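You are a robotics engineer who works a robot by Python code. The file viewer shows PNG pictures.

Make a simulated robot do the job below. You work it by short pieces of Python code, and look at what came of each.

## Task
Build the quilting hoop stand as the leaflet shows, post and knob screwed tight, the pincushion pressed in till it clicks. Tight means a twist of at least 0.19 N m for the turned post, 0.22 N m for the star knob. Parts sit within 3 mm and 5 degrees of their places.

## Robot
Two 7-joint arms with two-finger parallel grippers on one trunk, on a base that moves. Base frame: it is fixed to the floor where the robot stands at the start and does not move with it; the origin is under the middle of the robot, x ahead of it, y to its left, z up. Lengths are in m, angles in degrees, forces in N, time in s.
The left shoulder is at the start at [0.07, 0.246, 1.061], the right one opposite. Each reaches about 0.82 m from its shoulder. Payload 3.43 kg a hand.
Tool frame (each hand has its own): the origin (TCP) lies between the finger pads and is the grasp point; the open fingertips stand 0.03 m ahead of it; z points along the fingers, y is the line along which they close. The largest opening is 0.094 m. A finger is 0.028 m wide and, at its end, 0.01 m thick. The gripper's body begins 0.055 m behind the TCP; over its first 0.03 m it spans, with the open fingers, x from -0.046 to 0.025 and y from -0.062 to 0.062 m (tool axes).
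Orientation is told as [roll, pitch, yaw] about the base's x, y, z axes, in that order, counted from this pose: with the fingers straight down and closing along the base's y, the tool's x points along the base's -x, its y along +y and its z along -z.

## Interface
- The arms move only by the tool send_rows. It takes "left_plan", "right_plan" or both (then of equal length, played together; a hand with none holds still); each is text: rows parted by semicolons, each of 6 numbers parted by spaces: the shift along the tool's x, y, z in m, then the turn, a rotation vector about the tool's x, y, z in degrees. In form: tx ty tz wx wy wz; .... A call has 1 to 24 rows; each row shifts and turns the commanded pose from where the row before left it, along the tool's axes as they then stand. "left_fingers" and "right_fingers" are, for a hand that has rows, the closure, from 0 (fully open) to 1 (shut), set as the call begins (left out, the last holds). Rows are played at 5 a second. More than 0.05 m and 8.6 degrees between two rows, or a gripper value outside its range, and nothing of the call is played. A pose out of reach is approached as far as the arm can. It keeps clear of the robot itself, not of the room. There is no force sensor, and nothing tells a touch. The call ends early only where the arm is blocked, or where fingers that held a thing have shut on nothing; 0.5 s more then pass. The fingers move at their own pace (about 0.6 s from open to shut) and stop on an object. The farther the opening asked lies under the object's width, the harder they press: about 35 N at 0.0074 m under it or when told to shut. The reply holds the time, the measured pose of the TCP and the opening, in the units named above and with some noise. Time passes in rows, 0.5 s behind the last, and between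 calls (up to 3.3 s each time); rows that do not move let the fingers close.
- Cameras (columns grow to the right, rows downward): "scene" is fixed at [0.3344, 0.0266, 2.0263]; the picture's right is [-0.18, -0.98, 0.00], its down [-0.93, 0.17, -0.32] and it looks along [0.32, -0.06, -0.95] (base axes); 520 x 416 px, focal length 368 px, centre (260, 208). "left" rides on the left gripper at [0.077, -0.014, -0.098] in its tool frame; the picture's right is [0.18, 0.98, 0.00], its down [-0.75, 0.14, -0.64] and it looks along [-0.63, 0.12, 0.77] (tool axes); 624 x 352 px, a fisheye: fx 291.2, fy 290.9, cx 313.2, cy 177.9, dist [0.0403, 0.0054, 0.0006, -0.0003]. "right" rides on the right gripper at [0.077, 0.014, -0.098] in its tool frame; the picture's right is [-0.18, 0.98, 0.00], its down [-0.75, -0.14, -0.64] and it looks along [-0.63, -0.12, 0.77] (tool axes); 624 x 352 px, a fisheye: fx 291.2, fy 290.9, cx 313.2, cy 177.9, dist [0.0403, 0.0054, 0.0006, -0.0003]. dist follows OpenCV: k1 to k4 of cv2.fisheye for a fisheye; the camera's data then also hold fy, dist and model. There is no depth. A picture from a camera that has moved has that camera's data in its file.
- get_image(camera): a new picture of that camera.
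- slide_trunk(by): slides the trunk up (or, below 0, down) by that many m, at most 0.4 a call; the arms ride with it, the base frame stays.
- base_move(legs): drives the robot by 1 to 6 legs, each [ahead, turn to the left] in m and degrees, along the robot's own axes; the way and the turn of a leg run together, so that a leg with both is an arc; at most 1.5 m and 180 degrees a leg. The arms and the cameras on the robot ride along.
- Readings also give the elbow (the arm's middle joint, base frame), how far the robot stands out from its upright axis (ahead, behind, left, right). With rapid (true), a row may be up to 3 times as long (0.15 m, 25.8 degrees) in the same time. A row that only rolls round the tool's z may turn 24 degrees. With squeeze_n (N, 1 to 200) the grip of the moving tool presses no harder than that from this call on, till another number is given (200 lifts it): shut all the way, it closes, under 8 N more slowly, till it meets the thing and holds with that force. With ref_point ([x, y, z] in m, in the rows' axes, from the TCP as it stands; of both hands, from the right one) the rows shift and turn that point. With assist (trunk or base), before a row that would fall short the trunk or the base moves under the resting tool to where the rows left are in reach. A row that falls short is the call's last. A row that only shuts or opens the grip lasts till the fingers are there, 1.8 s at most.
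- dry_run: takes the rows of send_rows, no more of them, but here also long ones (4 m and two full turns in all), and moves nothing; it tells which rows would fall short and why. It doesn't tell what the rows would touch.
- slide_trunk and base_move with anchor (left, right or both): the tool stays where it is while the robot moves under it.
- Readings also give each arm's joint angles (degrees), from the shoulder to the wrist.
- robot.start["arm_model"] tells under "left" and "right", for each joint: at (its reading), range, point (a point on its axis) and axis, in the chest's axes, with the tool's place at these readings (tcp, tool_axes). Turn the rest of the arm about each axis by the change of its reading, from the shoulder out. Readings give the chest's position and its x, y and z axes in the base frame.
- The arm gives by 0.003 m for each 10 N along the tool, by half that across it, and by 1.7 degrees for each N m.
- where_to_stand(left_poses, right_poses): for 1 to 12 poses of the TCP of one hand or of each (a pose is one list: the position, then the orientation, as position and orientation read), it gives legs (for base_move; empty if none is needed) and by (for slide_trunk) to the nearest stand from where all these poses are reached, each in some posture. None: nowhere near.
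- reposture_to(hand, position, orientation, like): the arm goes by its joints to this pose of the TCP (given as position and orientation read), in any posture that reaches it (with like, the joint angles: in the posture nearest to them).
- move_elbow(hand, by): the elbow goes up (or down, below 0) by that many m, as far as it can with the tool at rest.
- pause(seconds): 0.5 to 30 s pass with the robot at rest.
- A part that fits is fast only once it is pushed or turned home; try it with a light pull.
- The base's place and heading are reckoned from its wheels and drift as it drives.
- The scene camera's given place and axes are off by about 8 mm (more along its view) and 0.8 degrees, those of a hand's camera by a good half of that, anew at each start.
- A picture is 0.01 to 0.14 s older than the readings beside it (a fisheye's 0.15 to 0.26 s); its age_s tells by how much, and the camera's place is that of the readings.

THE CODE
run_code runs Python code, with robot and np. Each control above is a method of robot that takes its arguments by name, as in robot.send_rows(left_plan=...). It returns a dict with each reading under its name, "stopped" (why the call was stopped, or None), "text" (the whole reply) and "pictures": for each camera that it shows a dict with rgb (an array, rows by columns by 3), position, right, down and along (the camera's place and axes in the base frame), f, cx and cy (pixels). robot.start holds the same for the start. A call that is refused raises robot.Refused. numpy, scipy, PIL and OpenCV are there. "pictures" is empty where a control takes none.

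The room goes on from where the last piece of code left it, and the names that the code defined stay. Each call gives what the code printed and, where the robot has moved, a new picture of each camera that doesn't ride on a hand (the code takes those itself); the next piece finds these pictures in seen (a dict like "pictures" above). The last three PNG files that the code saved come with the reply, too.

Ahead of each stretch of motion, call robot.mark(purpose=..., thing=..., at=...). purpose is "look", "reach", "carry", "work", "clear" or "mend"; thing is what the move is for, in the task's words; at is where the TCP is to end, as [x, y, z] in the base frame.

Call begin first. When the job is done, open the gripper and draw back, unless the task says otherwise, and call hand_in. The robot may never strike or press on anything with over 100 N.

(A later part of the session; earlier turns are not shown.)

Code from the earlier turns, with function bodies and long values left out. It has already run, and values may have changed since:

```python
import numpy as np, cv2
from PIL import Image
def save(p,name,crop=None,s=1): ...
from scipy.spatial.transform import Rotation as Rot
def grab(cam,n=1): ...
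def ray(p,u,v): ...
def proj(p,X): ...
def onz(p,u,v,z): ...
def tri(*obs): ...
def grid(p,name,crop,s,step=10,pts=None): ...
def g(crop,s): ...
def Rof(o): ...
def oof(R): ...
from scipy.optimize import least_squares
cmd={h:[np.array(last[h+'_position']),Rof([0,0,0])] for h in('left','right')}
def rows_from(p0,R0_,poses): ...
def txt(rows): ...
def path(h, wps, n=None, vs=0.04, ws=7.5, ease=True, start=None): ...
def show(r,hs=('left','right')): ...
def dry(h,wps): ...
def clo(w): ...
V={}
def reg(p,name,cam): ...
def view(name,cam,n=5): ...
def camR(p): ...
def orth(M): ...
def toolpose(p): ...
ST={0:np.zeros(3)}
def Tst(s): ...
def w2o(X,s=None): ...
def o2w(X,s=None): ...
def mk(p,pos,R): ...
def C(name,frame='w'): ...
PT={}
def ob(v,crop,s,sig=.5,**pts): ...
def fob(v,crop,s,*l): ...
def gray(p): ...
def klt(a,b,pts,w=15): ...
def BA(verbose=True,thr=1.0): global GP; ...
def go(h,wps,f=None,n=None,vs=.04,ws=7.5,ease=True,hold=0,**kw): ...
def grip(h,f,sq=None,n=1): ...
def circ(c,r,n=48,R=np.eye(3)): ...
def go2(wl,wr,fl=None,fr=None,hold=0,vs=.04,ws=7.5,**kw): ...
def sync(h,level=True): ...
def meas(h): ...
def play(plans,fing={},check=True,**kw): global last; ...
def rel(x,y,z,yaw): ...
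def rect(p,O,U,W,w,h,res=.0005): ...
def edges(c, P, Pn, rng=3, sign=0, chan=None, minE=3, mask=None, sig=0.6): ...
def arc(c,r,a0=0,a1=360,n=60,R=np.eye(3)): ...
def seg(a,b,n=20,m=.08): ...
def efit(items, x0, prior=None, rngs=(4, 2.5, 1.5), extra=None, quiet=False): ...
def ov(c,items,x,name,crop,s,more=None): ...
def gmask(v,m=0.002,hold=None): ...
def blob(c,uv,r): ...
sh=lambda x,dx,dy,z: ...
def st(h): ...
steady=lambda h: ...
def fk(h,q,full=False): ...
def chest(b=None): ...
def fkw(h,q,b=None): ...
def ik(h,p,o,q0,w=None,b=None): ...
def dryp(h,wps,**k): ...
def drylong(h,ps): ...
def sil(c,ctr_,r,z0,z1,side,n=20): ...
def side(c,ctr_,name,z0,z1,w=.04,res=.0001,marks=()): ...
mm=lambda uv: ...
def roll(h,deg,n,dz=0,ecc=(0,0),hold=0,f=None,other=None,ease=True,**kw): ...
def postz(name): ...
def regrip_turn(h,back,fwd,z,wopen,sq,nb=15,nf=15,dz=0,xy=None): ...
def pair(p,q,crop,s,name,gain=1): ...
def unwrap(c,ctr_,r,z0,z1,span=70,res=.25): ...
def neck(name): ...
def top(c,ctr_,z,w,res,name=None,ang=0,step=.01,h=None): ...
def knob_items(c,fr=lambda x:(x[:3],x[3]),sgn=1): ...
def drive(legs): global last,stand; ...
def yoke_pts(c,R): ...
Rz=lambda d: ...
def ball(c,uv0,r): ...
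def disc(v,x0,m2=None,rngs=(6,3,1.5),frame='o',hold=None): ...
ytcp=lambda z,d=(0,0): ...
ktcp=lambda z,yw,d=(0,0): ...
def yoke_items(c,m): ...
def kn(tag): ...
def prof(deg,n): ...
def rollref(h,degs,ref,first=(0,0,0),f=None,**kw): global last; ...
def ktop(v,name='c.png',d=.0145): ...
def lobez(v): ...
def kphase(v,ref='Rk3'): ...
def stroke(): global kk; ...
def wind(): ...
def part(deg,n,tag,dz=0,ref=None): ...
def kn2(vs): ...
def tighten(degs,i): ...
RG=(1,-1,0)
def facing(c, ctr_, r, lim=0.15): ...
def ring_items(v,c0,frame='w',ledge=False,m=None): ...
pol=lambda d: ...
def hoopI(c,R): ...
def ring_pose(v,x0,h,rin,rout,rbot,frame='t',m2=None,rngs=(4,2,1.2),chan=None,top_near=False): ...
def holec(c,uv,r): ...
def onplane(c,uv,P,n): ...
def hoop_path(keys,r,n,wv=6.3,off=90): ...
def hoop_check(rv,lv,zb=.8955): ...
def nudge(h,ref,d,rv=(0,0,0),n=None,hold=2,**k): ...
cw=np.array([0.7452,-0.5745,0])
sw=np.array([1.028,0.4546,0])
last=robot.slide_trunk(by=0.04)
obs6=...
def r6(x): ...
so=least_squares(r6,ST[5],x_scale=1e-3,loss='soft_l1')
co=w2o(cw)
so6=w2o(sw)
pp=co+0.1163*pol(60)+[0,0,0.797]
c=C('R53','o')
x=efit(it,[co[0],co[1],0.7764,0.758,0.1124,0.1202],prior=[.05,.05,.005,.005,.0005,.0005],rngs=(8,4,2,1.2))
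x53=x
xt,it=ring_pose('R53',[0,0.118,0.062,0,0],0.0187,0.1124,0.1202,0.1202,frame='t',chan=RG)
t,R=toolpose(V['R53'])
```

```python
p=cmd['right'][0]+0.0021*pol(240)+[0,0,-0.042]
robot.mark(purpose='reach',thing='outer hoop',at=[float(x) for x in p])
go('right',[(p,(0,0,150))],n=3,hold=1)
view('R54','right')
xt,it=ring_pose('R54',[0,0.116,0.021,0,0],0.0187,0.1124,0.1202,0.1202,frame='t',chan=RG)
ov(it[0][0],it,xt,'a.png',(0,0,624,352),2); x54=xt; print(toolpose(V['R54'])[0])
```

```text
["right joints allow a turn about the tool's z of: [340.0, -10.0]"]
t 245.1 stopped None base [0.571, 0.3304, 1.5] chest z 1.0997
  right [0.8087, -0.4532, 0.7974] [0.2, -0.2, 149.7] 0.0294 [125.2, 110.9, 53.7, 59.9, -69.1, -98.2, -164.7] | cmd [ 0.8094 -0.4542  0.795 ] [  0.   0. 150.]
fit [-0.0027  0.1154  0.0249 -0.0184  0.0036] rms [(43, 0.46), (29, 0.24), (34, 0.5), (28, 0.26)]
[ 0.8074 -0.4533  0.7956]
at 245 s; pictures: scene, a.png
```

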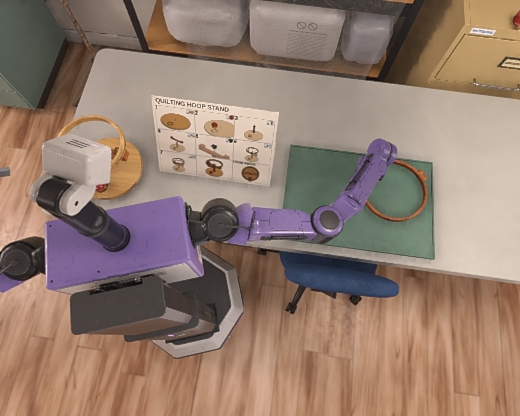

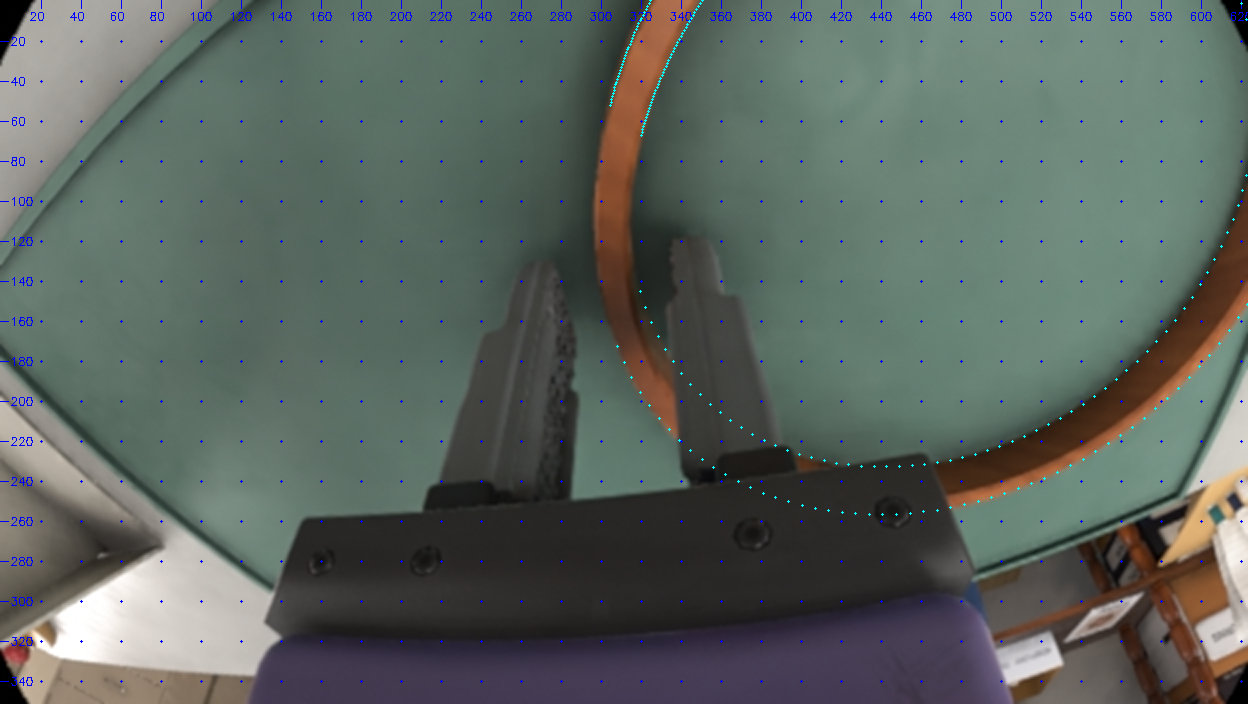

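```python
def ring_fix(v,x0,h,rin,rout,rbot,frame='t',m2=None,rngs=(4,2,1.2),chan=RG,sig=(1,1,1,.001,.001)):
    _,it=ring_pose(v,x0,h,rin,rout,rbot,frame,m2,rngs=(3,),chan=chan)
    return efit(it,x0,prior=sig,rngs=rngs),it
for tl in ([-0.0044,0.0076],[0,0],[-0.003,0.004]):
    print(tl)
    ring_fix('R53',[0,0.118,0.063]+tl,0.0187,0.1124,0.1202,0.1202)
    ring_fix('R54',[0,0.116,0.022]+tl,0.0187,0.1124,0.1202,0.1202)
print(V['R54'].get('age_s'),V['R53'].get('age_s'))
t,R=toolpose(V['R54']); print(R.T@[0,0,-1])
```

```text
[-0.0044, 0.0076]
fit [-0.0006  0.118   0.0632 -0.0049  0.0079] rms [(34, 0.24), (54, 0.2), (27, 0.36), (42, 0.33)]
fit [-0.0005  0.118   0.0632 -0.0044  0.0076] rms [(35, 0.24), (54, 0.2), (27, 0.37), (42, 0.33)]
fit [-0.0023  0.1156  0.0246 -0.0149  0.0029] rms [(39, 0.35), (28, 0.22), (24, 0.35), (27, 0.23)]
fit [-0.001   0.1161  0.0232 -0.0052  0.0066] rms [(41, 0.33), (28, 0.14), (26, 0.84), (27, 0.13)]
[0, 0]
fit [-0.0006  0.118   0.0632 -0.0048  0.0078] rms [(34, 0.24), (54, 0.2), (27, 0.36), (42, 0.32)]
fit [ 0.0003  0.1184  0.0631 -0.      0.0008] rms [(33, 0.18), (54, 0.21), (26, 0.44), (42, 0.46)]
fit [-0.0024  0.1155  0.0246 -0.0156  0.0034] rms [(39, 0.38), (29, 0.66), (24, 0.34), (27, 0.22)]
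fit [-0.0006  0.1163  0.0233 -0.0015 -0.    ] rms [(41, 0.22), (28, 0.24), (25, 0.79), (27, 0.3)]
[-0.003, 0.004]
fit [-0.0006  0.118   0.0632 -0.0048  0.0078] rms [(34, 0.25), (54, 0.2), (27, 0.37), (42, 0.33)]
fit [-0.0002  0.1182  0.0632 -0.003   0.0043] rms [(34, 0.19), (54, 0.2), (27, 0.39), (42, 0.39)]
fit [-0.0023  0.1156  0.0245 -0.015   0.003 ] rms [(39, 0.36), (28, 0.22), (24, 0.35), (27, 0.24)]
fit [-0.0008  0.1162  0.0233 -0.0037  0.0038] rms [(41, 0.28), (28, 0.14), (25, 0.82), (27, 0.19)]
0.197 0.2
[ 0.0035 -0.0034  1.    ]
at 245 s; pictures: none, as the robot has not moved
```

```python
view('R55','right')
x55,it=ring_fix('R55',[0,0.116,0.022,-0.003,0.004],0.0187,0.1124,0.1202,0.1202); print(toolpose(V['R55'])[0])
```

```text
fit [-0.0023  0.1156  0.0246 -0.0149  0.003 ] rms [(39, 0.39), (28, 0.22), (25, 0.42), (27, 0.22)]
fit [-0.0008  0.1162  0.0232 -0.0035  0.0038] rms [(41, 0.27), (28, 0.18), (24, 0.78), (27, 0.18)]
[ 0.8074 -0.4533  0.7956]
at 245 s; pictures: none, as the robot has not moved
```

```python
p=cmd['right'][0]+[0,0,-0.0025]
go('right',[(p,(0,0,150))],n=1)
grip('right',1.0,50)
view('R56','right'); view('S56','scene',8)
x56,it=ring_fix('R56',[0,0.116,0.021,-0.003,0.004],0.0187,0.1124,0.1202,0.1202); print(toolpose(V['R56'])[0],oof(toolpose(V['R56'])[1]))
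ov(it[0][0],it,x56,'a.png',(0,0,624,352),2)
```

```text
["right joints allow a turn about the tool's z of: [340.0, -10.0]"]
t 245.7 stopped None base [0.571, 0.3304, 1.5] chest z 1.0997
  right [0.8081, -0.4537, 0.7912] [0.2, -0.2, 149.7] 0.0294 [125.4, 110.8, 52.9, 59.6, -69.1, -97.5, -165.1] | cmd [ 0.8094 -0.4542  0.7925] [  0.   0. 150.]
["right joints allow a turn about the tool's z of: [340.0, -10.0]"]
t 246.3 stopped None base [0.571, 0.3304, 1.5] chest z 1.0997
  right [0.8081, -0.4537, 0.7911] [0.2, -0.2, 149.7] 0.0077 [125.4, 110.8, 52.8, 59.5, -69.1, -97.4, -165.1] | cmd [ 0.8094 -0.4542  0.7925] [  0.   0. 150.]
fit [-0.0011  0.1163  0.0187 -0.0009  0.0003] rms [(13, 0.07), (9, 0.08), (15, 0.4), 0]
fit [-0.0022  0.1158  0.0185 -0.003   0.0037] rms [(43, 0.13), (25, 0.16), (9, 0.67), (20, 0.1)]
[ 0.8082 -0.4538  0.7926] [  0.2124  -0.2641 149.7771]
at 246 s; pictures: scene, a.png
```

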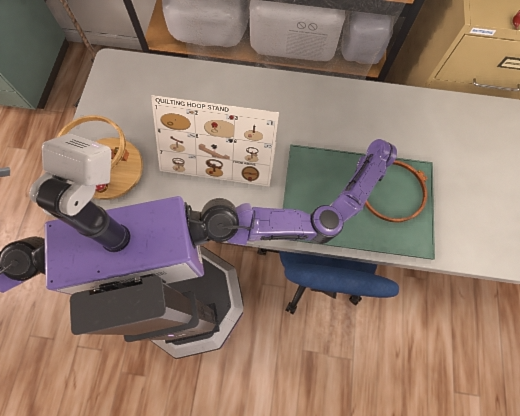

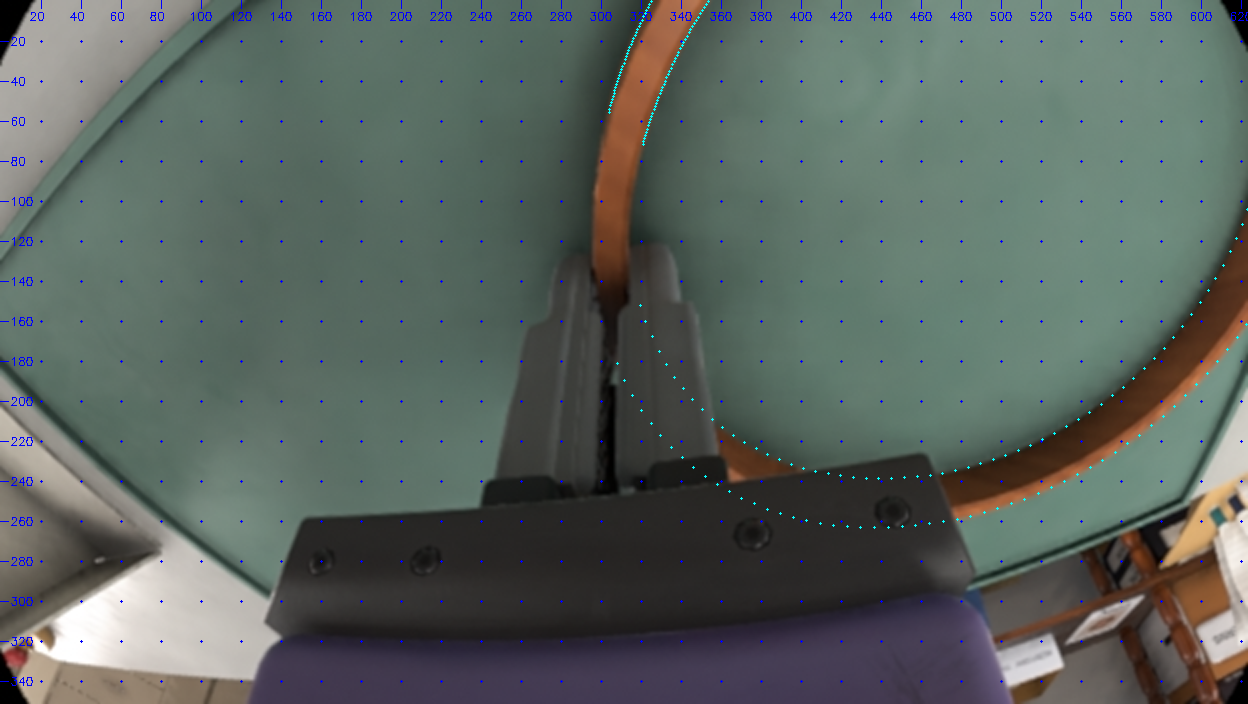

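```python
ov(it[0][0],it,x56,'a.png',(420,60,624,290),5)
ov(it[0][0],it,x56,'b.png',(250,0,400,260),4)
im=np.hstack([top(C(s),(0.745+.04,-0.5745-.12),0.772,0.06,0.0002,None,ang=18,step=0.01) for s in('S51','S56')]); Image.fromarray(im).save('c.png')
```

```text
at 246 s; pictures: a.png, b.png, c.png
```

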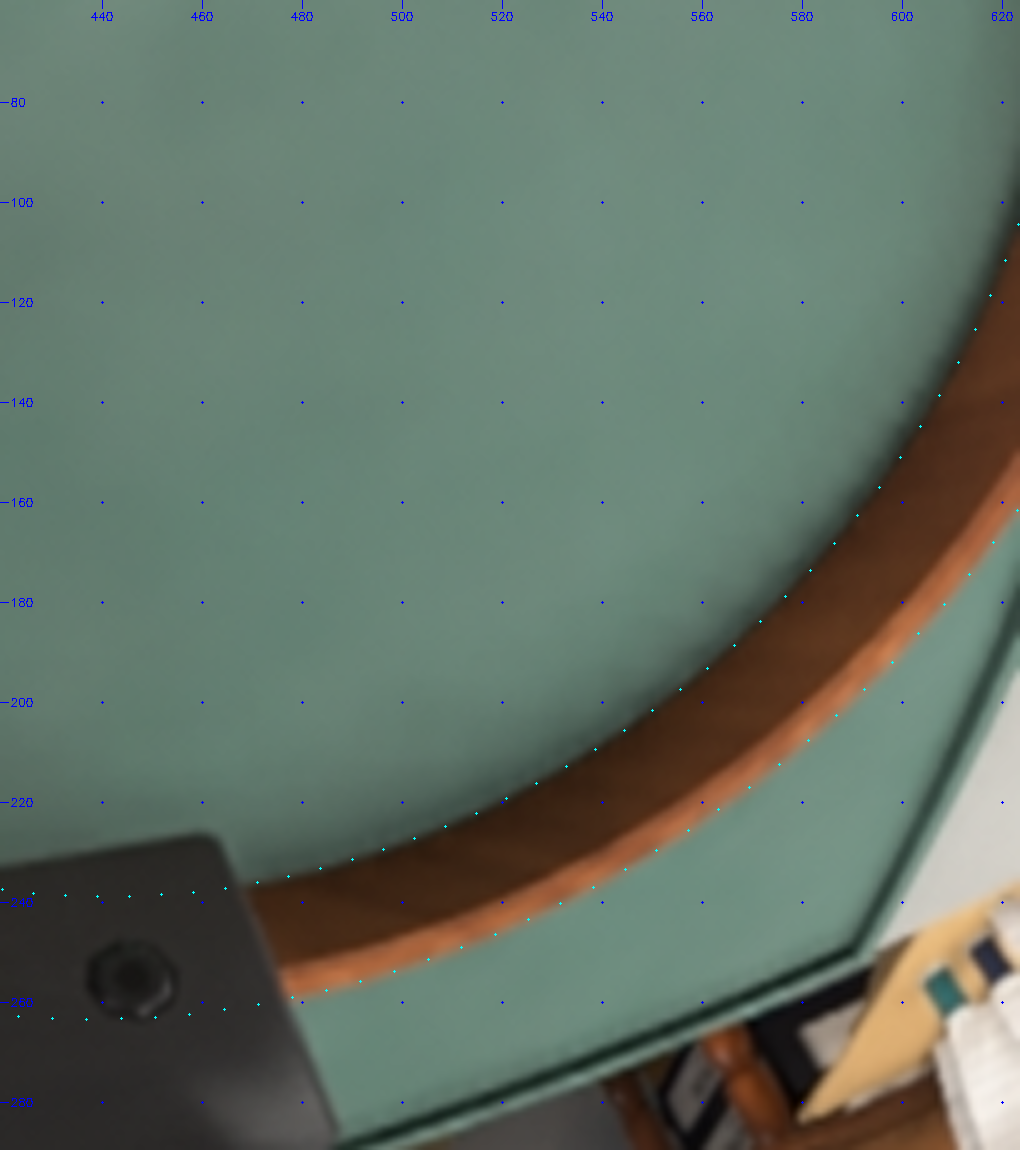

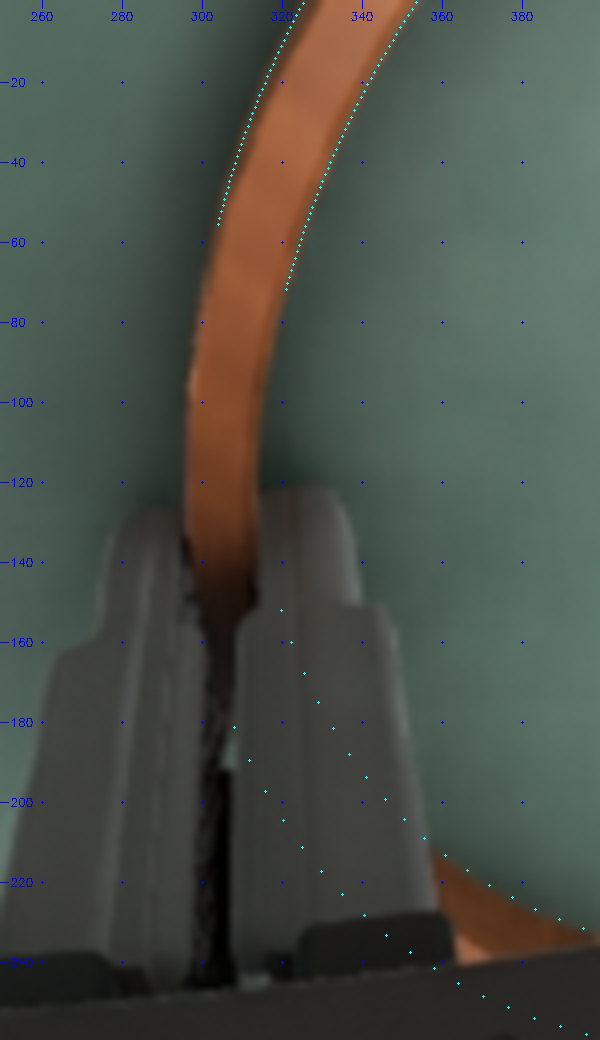

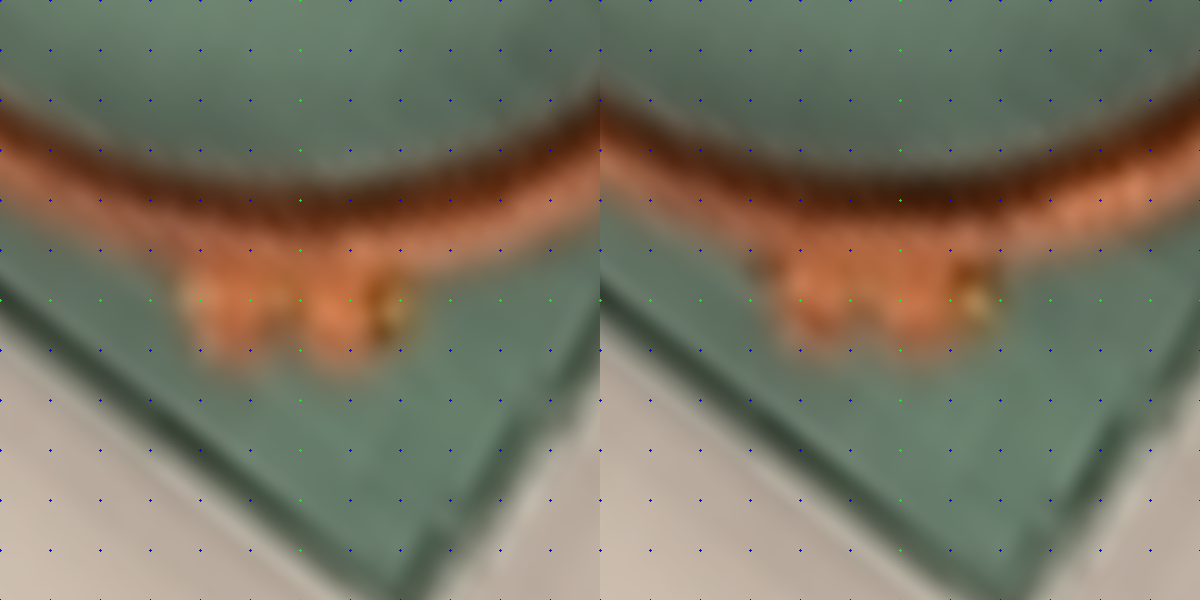

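```python
c0=cmd['right'][0]-0.116*pol(60)
keys=[[c0[0],c0[1],c0[2],150],[c0[0]+.002,c0[1]+.008,0.85,149],[0.775,-0.40,0.95,132],[0.83,-0.15,1.012,105],[0.885,0.08,1.018,78],[0.955,0.31,1.018,46],[1.0265,0.478,1.008,24]]
ps,Q=hoop_path(keys,0.116,None,off=-90)
LF=w2o(np.array([PT[k] for k in('leafBL','leafBR','leafTR','leafTL')]))
uu,vv=np.meshgrid(np.linspace(0,1,40),np.linspace(0,1,40)); uu=uu.ravel()[:,None]; vv=vv.ravel()[:,None]
LP=(1-vv)*((1-uu)*LF[0]+uu*LF[1])+vv*((1-uu)*LF[3]+uu*LF[2])
from scipy.spatial import cKDTree
kd=cKDTree(LP); q=np.array(last['right_joint angles']); cc,Rc=chest()
def segd(P,a,b):
    t=np.clip((P-a)@(b-a)/((b-a)@(b-a)),0,1); return np.linalg.norm(P-a-t[:,None]*(b-a),axis=1).min()
for (p,R),k in zip(ps,Q):
    H=np.array([k[:3]+r*pol(a)+[0,0,dz] for a in range(0,360,6) for dz in(-.019,-.04) for r in(.121,)]+[k[:3]+.137*pol(k[3]-223+d)+[0,0,-.03] for d in(-9,0,9)]+[p+.02*pol(k[3]-90)+[0,0,-.03]])
    q,e=ik('right',p,R,q); J=fkw('right',q)[2]
    L=(H-cc)@Rc; dch=np.linalg.norm(np.maximum(np.maximum(L-[.145,.2,.15],np.array([-.1,-.2,-.19])-L),0),axis=1).min()
    print(k.round(3),'leaf %.3f chest %.3f upper %.3f fore %.3f'%(kd.query(H)[0].min(),dch,segd(H,J[1],J[3]),segd(H,J[3],J[5])),q,e)
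print(len(ps)); drylong('right',ps[1::2]+[ps[-1]])
```

```text
[  0.752  -0.553   0.816 149.815] leaf 0.327 chest 0.573 upper 0.362 fore 0.209 [ 124.   111.4   58.5   61.7  -68.7 -102.5 -162.4] 0.0
[  0.754  -0.545   0.856 148.745] leaf 0.317 chest 0.559 upper 0.336 fore 0.209 [ 121.6  112.4   66.9   66.3  -67.  -111.3 -155. ] 0.0
[  0.759  -0.513   0.893 144.995] leaf 0.286 chest 0.524 upper 0.302 fore 0.203 [ 117.8  114.2   74.4   75.5  -62.7 -119.5 -140.9] 0.0
[  0.764  -0.47    0.919 139.973] leaf 0.247 chest 0.480 upper 0.269 fore 0.193 [ 113.4  115.5   79.8   85.   -57.3 -124.6 -125.5] 0.0
[  0.771  -0.422   0.941 134.542] leaf 0.205 chest 0.433 upper 0.238 fore 0.182 [ 108.9  115.9   84.6   93.5  -52.  -127.7 -110.3] 0.0
[  0.78   -0.373   0.96  129.05 ] leaf 0.163 chest 0.385 upper 0.211 fore 0.170 [ 104.6  115.2   89.2  100.7  -47.  -129.7  -95.7] 0.0
[  0.79   -0.323   0.977 123.651] leaf 0.120 chest 0.337 upper 0.186 fore 0.159 [ 100.6  113.3   93.8  106.5  -42.4 -131.2  -81.3] 0.0
[  0.802  -0.272   0.992 118.196] leaf 0.078 chest 0.288 upper 0.165 fore 0.148 [  97.1  110.3   98.3  111.3  -38.2 -132.5  -66.9] 0.0
[  0.814  -0.219   1.004 112.525] leaf 0.039 chest 0.239 upper 0.149 fore 0.138 [  94.4  106.2  102.2  115.   -34.7 -133.5  -52.3] 0.0
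[  0.827  -0.163   1.011 106.468] leaf 0.025 chest 0.190 upper 0.136 fore 0.134 [  92.7  100.9  105.   117.9  -32.2 -134.1  -37.3] 0.0
[ 0.84  -0.106  1.014 99.989] leaf 0.019 chest 0.143 upper 0.129 fore 0.134 [  92.1   94.7  106.2  119.9  -31.  -134.2  -22.3] 0.0
[ 0.854 -0.047  1.016 93.291] leaf 0.026 chest 0.100 upper 0.125 fore 0.139 [  92.7   87.5  105.9  120.9  -30.3 -134.2   -7.3] 0.0
[ 0.868  0.013  1.017 86.271] leaf 0.029 chest 0.067 upper 0.128 fore 0.148 [  94.3   79.6  104.2  120.7  -30.3 -133.5    7. ] 0.0
[ 0.883  0.074  1.018 78.794] leaf 0.031 chest 0.052 upper 0.140 fore 0.161 [  96.4   71.3  101.8  119.2  -31.1 -131.8   20.3] 0.0
[ 0.9    0.135  1.018 70.626] leaf 0.033 chest 0.060 upper 0.159 fore 0.175 [  98.4   62.8   99.1  116.7  -32.4 -129.2   32.7] 0.0
[ 0.917  0.195  1.018 62.271] leaf 0.037 chest 0.064 upper 0.187 fore 0.186 [ 100.3   54.6   96.5  113.4  -33.8 -126.3   44. ] 0.0
[ 0.936  0.253  1.018 53.916] leaf 0.043 chest 0.082 upper 0.229 fore 0.196 [ 102.1   46.4   94.1  109.1  -35.  -123.2   54.3] 0.0
[ 0.956  0.312  1.018 45.721] leaf 0.047 chest 0.104 upper 0.269 fore 0.201 [ 103.6   37.6   91.8  103.5  -36.1 -120.1   63.6] 0.0
[ 0.978  0.369  1.016 38.152] leaf 0.054 chest 0.127 upper 0.306 fore 0.204 [ 104.6   28.5   90.    96.4  -37.  -117.4   71.2] 0.0
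[ 1.001  0.423  1.013 31.038] leaf 0.068 chest 0.152 upper 0.336 fore 0.207 [ 105.1   19.3   88.4   87.8  -37.7 -115.1   77.3] 0.0
[ 1.018  0.46   1.01  26.301] leaf 0.091 chest 0.171 upper 0.348 fore 0.208 [ 105.2   12.7   87.4   80.7  -37.9 -113.9   80.8] 0.0
[ 1.026  0.478  1.008 24.   ] leaf 0.104 chest 0.181 upper 0.351 fore 0.207 [ 105.1    9.2   86.9   76.8  -38.  -113.5   82.3] 0.0
22
every row is in reach
at 246 s; pictures: scene
```

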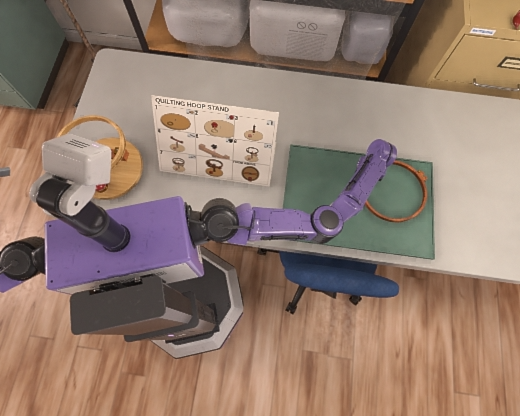

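```python
def evalp(keys,verbose=False):
    ps,Q=hoop_path(keys,0.116,None,off=-90); q=np.array(last['right_joint angles']); out=[]
    for (p,R),k in zip(ps,Q):
        H=np.array([k[:3]+r*pol(a)+[0,0,dz] for a in range(0,360,8) for dz in(-.019,-.04) for r in(.121,)]+[k[:3]+.137*pol(k[3]-223+d)+[0,0,-.03] for d in(-9,0,9)]+[p+.016*pol(k[3]-90)+[0,0,-.03]])
        q,e=ik('right',p,R,q); J=fkw('right',q)[2]
        L=(H-cc)@Rc; dch=np.linalg.norm(np.maximum(np.maximum(L-[.145,.2,.15],np.array([-.1,-.2,-.19])-L),0),axis=1).min()
        out.append([kd.query(H)[0].min(),dch,segd(H,J[1],J[3])-.06,segd(H,J[3],J[5])-.06])
        if verbose: print(k.round(3),np.round(out[-1],3),q,e)
    return np.array(out).min(0),len(ps)
for mid in ([[0.76,-0.40,0.96,135],[0.805,-0.15,1.025,105],[0.875,0.08,1.04,76],[0.945,0.31,1.035,46]],
            [[0.76,-0.40,0.96,130],[0.805,-0.15,1.025,98],[0.875,0.08,1.045,68],[0.945,0.31,1.04,42]],
            [[0.76,-0.40,0.96,128],[0.80,-0.15,1.02,95],[0.875,0.08,1.055,65],[0.945,0.31,1.045,40]],
            [[0.76,-0.40,0.96,128],[0.795,-0.15,1.01,95],[0.87,0.08,1.03,65],[0.94,0.31,1.03,40]]):
    kk=keys[:2]+mid+keys[-1:]; print(evalp(kk))
```

```text
(array([0.0466, 0.042 , 0.0428, 0.0652]), 22)
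(array([0.0476, 0.0439, 0.0416, 0.0664]), 23)
(array([0.0484, 0.0407, 0.0368, 0.0657]), 23)
(array([0.0479, 0.0385, 0.0535, 0.0801]), 22)
at 246 s; pictures: none, as the robot has not moved
```

```python
pend=np.array([1.0265,0.478,0.97])+0.116*pol(24-90)
robot.mark(purpose='carry',thing='outer hoop',at=[float(x) for x in pend])
p=cmd['right'][0]+[0.001,0.006,0.06]
go('right',[(p,(0,0,149))],n=4,hold=0)
view('R57','right')
x57,it=ring_fix('R57',list(x56),0.0187,0.1124,0.1202,0.1202,rngs=(8,4,2,1.2),sig=(1,1,1,1,.003))
ov(it[0][0],it,x57,'a.png',(0,0,624,352),2)
d=np.abs(V['R57']['rgb'].astype(int)-V['R56']['rgb']).astype(np.uint8); Image.fromarray(np.clip(d.astype(int)*3,0,255).astype(np.uint8)).resize((1248,704)).save('b.png')
```

```text
["right joints allow a turn about the tool's z of: [340.0, -20.0]"]
t 247.6 stopped None base [0.571, 0.3304, 1.5] chest z 1.0997
  right [0.8095, -0.446, 0.8529] [-0.1, -0.2, 149.2] 0.0077 [120.4, 112.3, 66.9, 65.5, -66.6, -110.1, -156.7] | cmd [ 0.8104 -0.4482  0.8525] [  0.   0. 149.]
fit [-0.0015  0.1159  0.0181  0.0032  0.0035] rms [(41, 0.15), (25, 0.18), (33, 0.22), (20, 0.5)]
fit [-0.0015  0.1159  0.0181  0.0032  0.0037] rms [(40, 0.14), (25, 0.18), (32, 0.23), (19, 0.34)]
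at 248 s; pictures: scene, a.png, b.png
```

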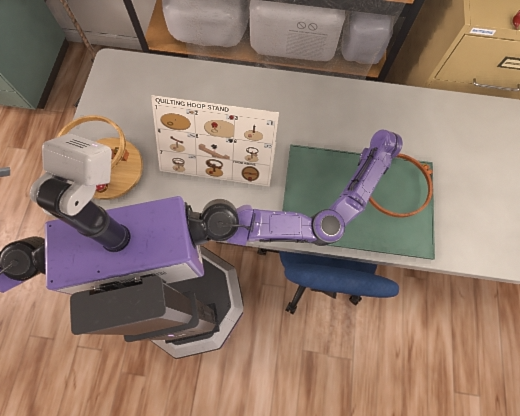

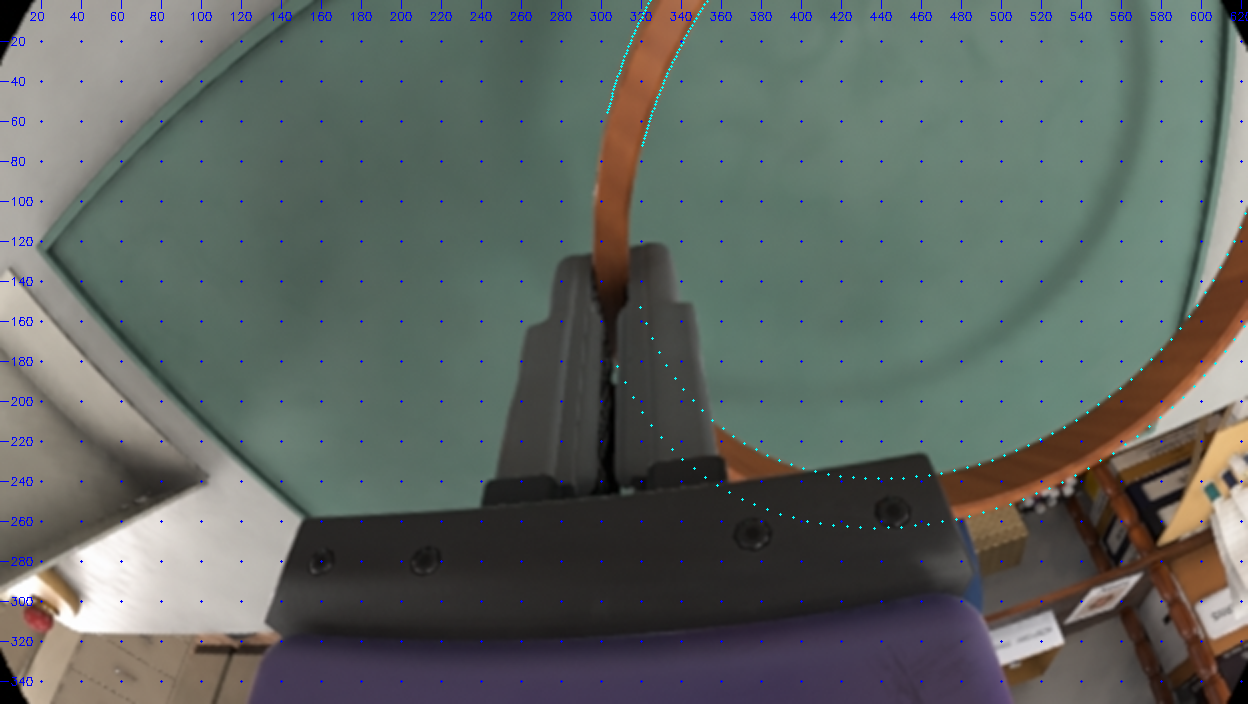

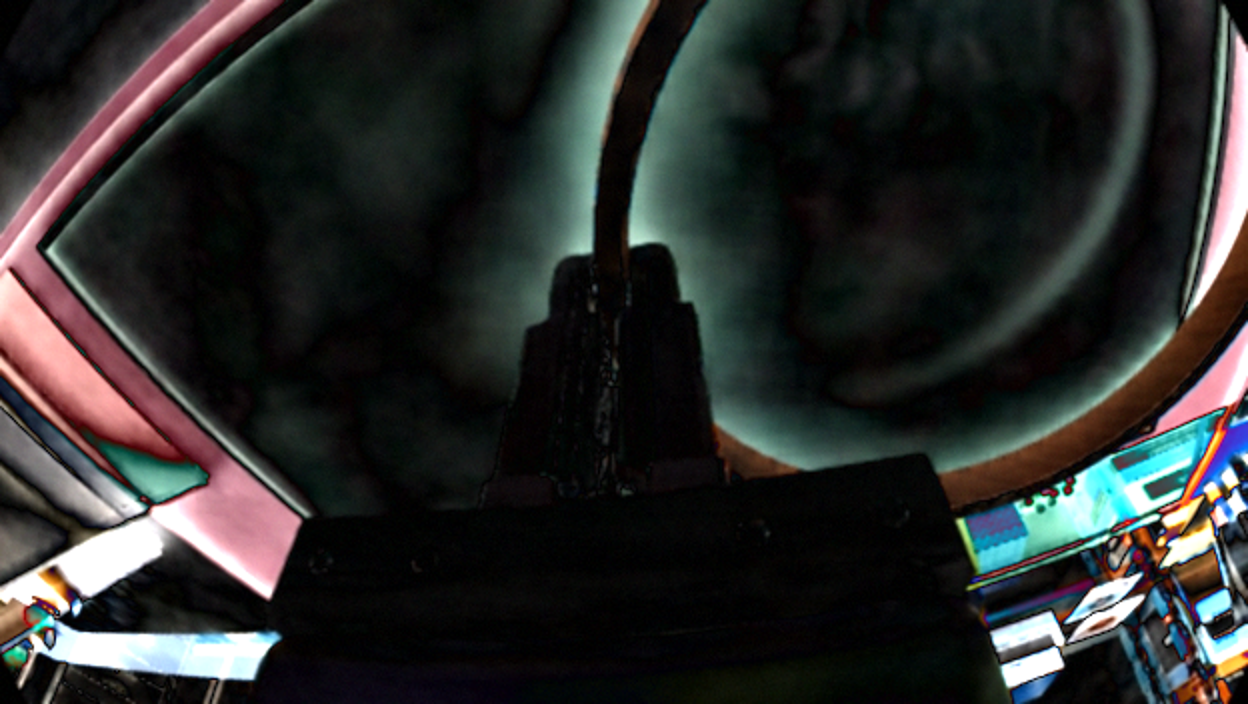

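```python
xi52,it=ring_fix('L52',[1.0265,0.478,0.939,0,0],0.0218,0.1032,0.1105,0.1156,frame='o',rngs=(4,2,1.2))
ov(it[0][0],it,xi52,'c.png',(170,0,380,160),5)
assert np.linalg.norm(xi52[:3]-[1.0265,0.478,0.939])<0.008
c0=cmd['right'][0]-0.116*pol(59)
kk=[[c0[0],c0[1],c0[2],149],[0.76,-0.40,0.96,128],[0.797,-0.15,1.015,95],[0.874,0.08,1.035,65],[0.942,0.31,1.032,40],[xi52[0],xi52[1],1.0,24]]
m,n=evalp(kk); print(m,n); assert m.min()>0.035
ps,Q=hoop_path(kk,0.116,23,off=-90)
play({'right':ps+[ps[-1]]})
view('R58','right'); view('L58','left'); view('S58','scene',8)
grid(V['R58'],'a.png',(0,0,624,352),2,step=0); grid(V['L58'],'b.png',(0,0,624,352),2,step=0)
```

```text
fit [ 1.0263  0.4797  0.9433  0.0391 -0.033 ] rms [(33, 1.8), (26, 2.3), (13, 1.29), (27, 0.92)]
fit [ 1.0314  0.4783  0.9419 -0.0003  0.    ] rms [(41, 0.54), (14, 0.57), (3, 0.89), (20, 0.54)]
[0.0489 0.0428 0.0501 0.0767] 21
["right joints allow a turn about the tool's z of: [130.0, -280.0]"]
t 252.8 stopped None base [0.571, 0.3304, 1.5] chest z 1.1016
  right [1.0791, 0.3748, 0.9993] [0.0, 0.2, 23.8] 0.0077 [94.6, 8.1, 98.7, 75.3, -44.0, -124.8, 89.0] | cmd [1.0786 0.3723 1.    ] [ 0.  0. 24.]
at 253 s; pictures: scene, c.png, a.png, b.png
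```

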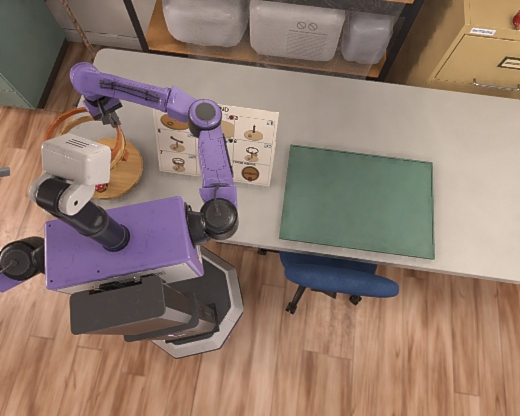

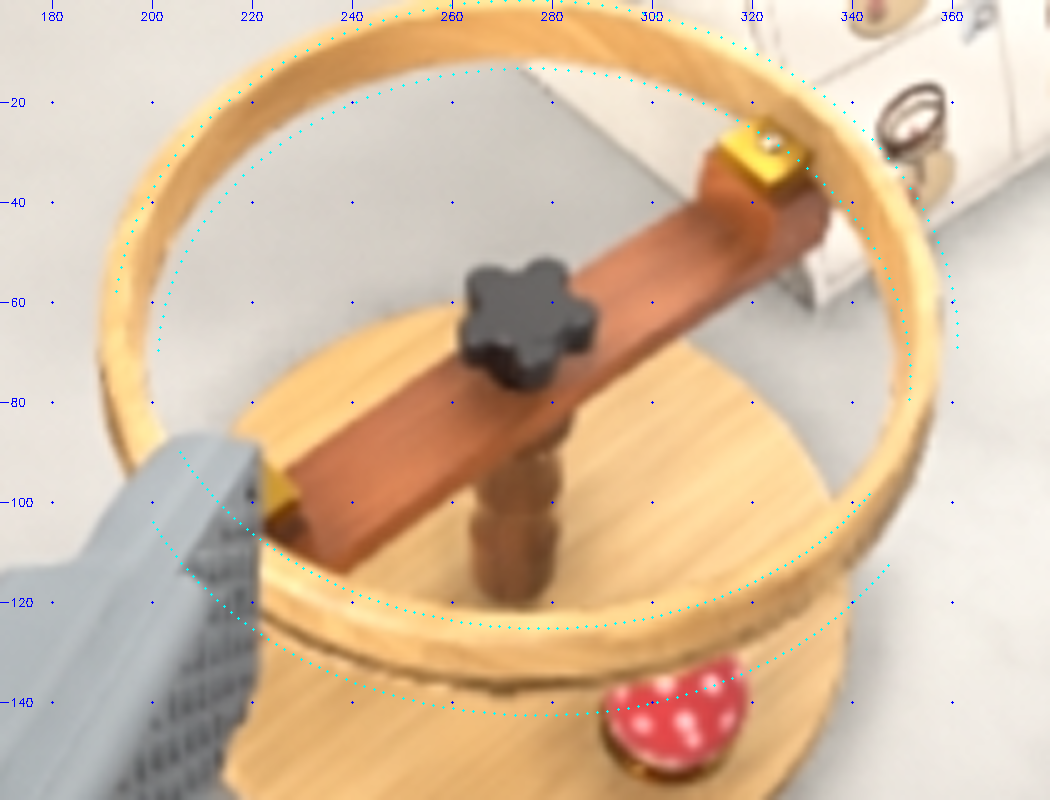

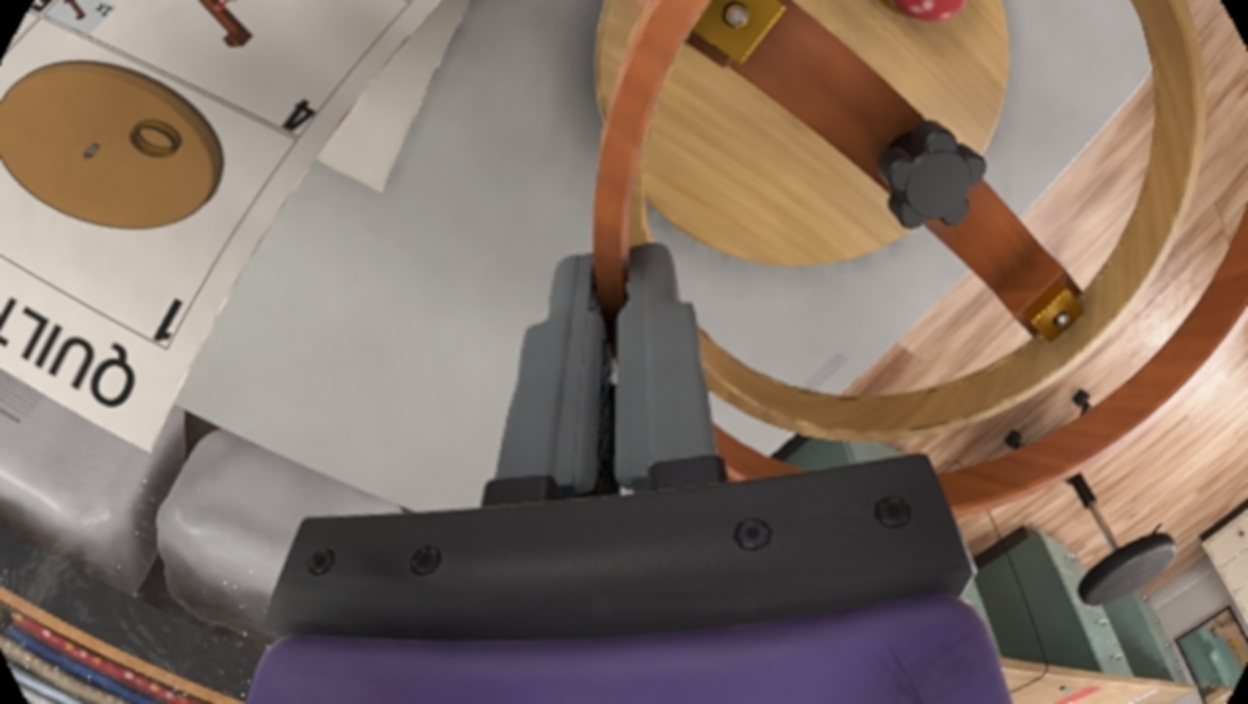

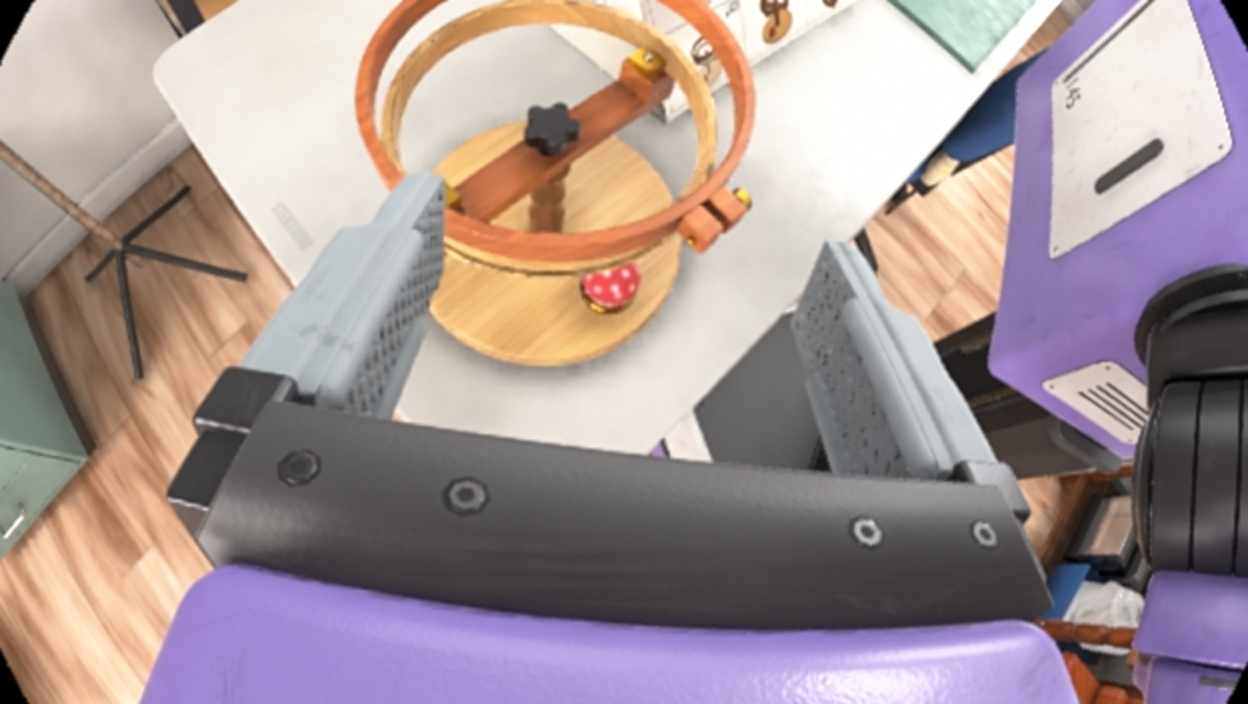

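```python
RB=(1,0,-1)
xi52,it=ring_fix('L52',[1.034,0.479,0.941,0,0],0.0218,0.1032,0.1105,0.1156,frame='o',rngs=(6,4,2,1.2),chan=RB)
ov(it[0][0],it,xi52,'a.png',(170,0,380,160),5)
def ringmask(v,frame,x,h,rin,rout,m=2):
    c=C(v,frame); sg=1 if frame=='t' else -1; im=np.zeros((352,624),np.uint8); Rr=Rot.from_rotvec([x[3],x[4],0]).as_matrix()
    for a in range(0,360,3):
        P=np.array([x[:3]+Rr@(r*pol(b)+[0,0,sg*dz]) for r in(rin,rout) for b in(a,a+3.2) for dz in(0,h)])
        uv=proj(c,P)
        if np.abs(uv).max()<2000: cv2.fillConvexPoly(im,cv2.convexHull(uv.round().astype(np.int32)),1)
    im=cv2.dilate(im,np.ones((2*m+1,2*m+1),np.uint8))
    return lambda uv: im[np.clip(uv[:,1].round().astype(int),0,351),np.clip(uv[:,0].round().astype(int),0,623)]==0
xo58,it=ring_fix('L58',[1.033,0.479,0.981,0,0],0.0187,0.1124,0.1202,0.1202,frame='o',rngs=(6,4,2,1.2),chan=RG)
ov(it[0][0],it,xo58,'b.png',(170,0,390,160),5)
xoR,it2=ring_fix('R58',list(x57),0.0187,0.1124,0.1202,0.1202,sig=(1,1,1,.003,.003))
xiR,it=ring_pose('R58',[-0.001,0.116,0.06,0,0],0.0218,0.1032,0.1105,0.1156,frame='t',m2=ringmask('R58','t',x57,.0187,.1124,.1202,3),rngs=(8,4,2,1.2),chan=RB)
ov(it[0][0],it,xiR,'c.png',(280,0,624,270),4)
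for v in('L52','L58','R58'): t,R=toolpose(V[v]); print(v,t,oof(R),R.T@[0,0,-1])
```

```text
fit [ 1.0347  0.4802  0.9419 -0.0196 -0.0237] rms [(37, 1.29), (86, 0.41), (14, 2.57), (67, 1.03)]
fit [ 1.0376  0.4757  0.9409  0.0009 -0.0001] rms [(19, 0.35), (83, 0.19), (38, 0.36), (54, 0.5)]
fit [ 1.0327  0.4783  0.9817 -0.0168  0.0009] rms [(64, 0.16), (50, 0.19), (52, 0.62), (36, 0.2)]
fit [ 1.0323  0.4786  0.9821 -0.0085  0.0003] rms [(65, 0.28), (49, 0.22), (47, 0.21), (35, 0.23)]
fit [-0.0014  0.1158  0.0185 -0.      0.0055] rms [(41, 0.26), (23, 0.21), (24, 0.49), (1, 0.46)]
fit [-0.0012  0.1159  0.0183  0.0026  0.0039] rms [(40, 0.26), (22, 0.25), (22, 0.41), (1, 0.37)]
fit [-0.0011  0.1146  0.0574  0.0706 -0.0021] rms [0, (18, 0.43), 0, (19, 0.46)]
L52 [0.9206 0.6599 1.1308] [ -0.2003  56.7299 110.08  ] [-0.8361  0.0019  0.5486]
L58 [0.9209 0.66   1.1306] [ -0.176   56.7315 110.0889] [-0.8361  0.0017  0.5486]
R58 [1.079  0.3744 0.9987] [ 0.1227  0.2275 23.9501] [-0.004  -0.0021  1.    ]
at 253 s; pictures: a.png, b.png, c.png
```

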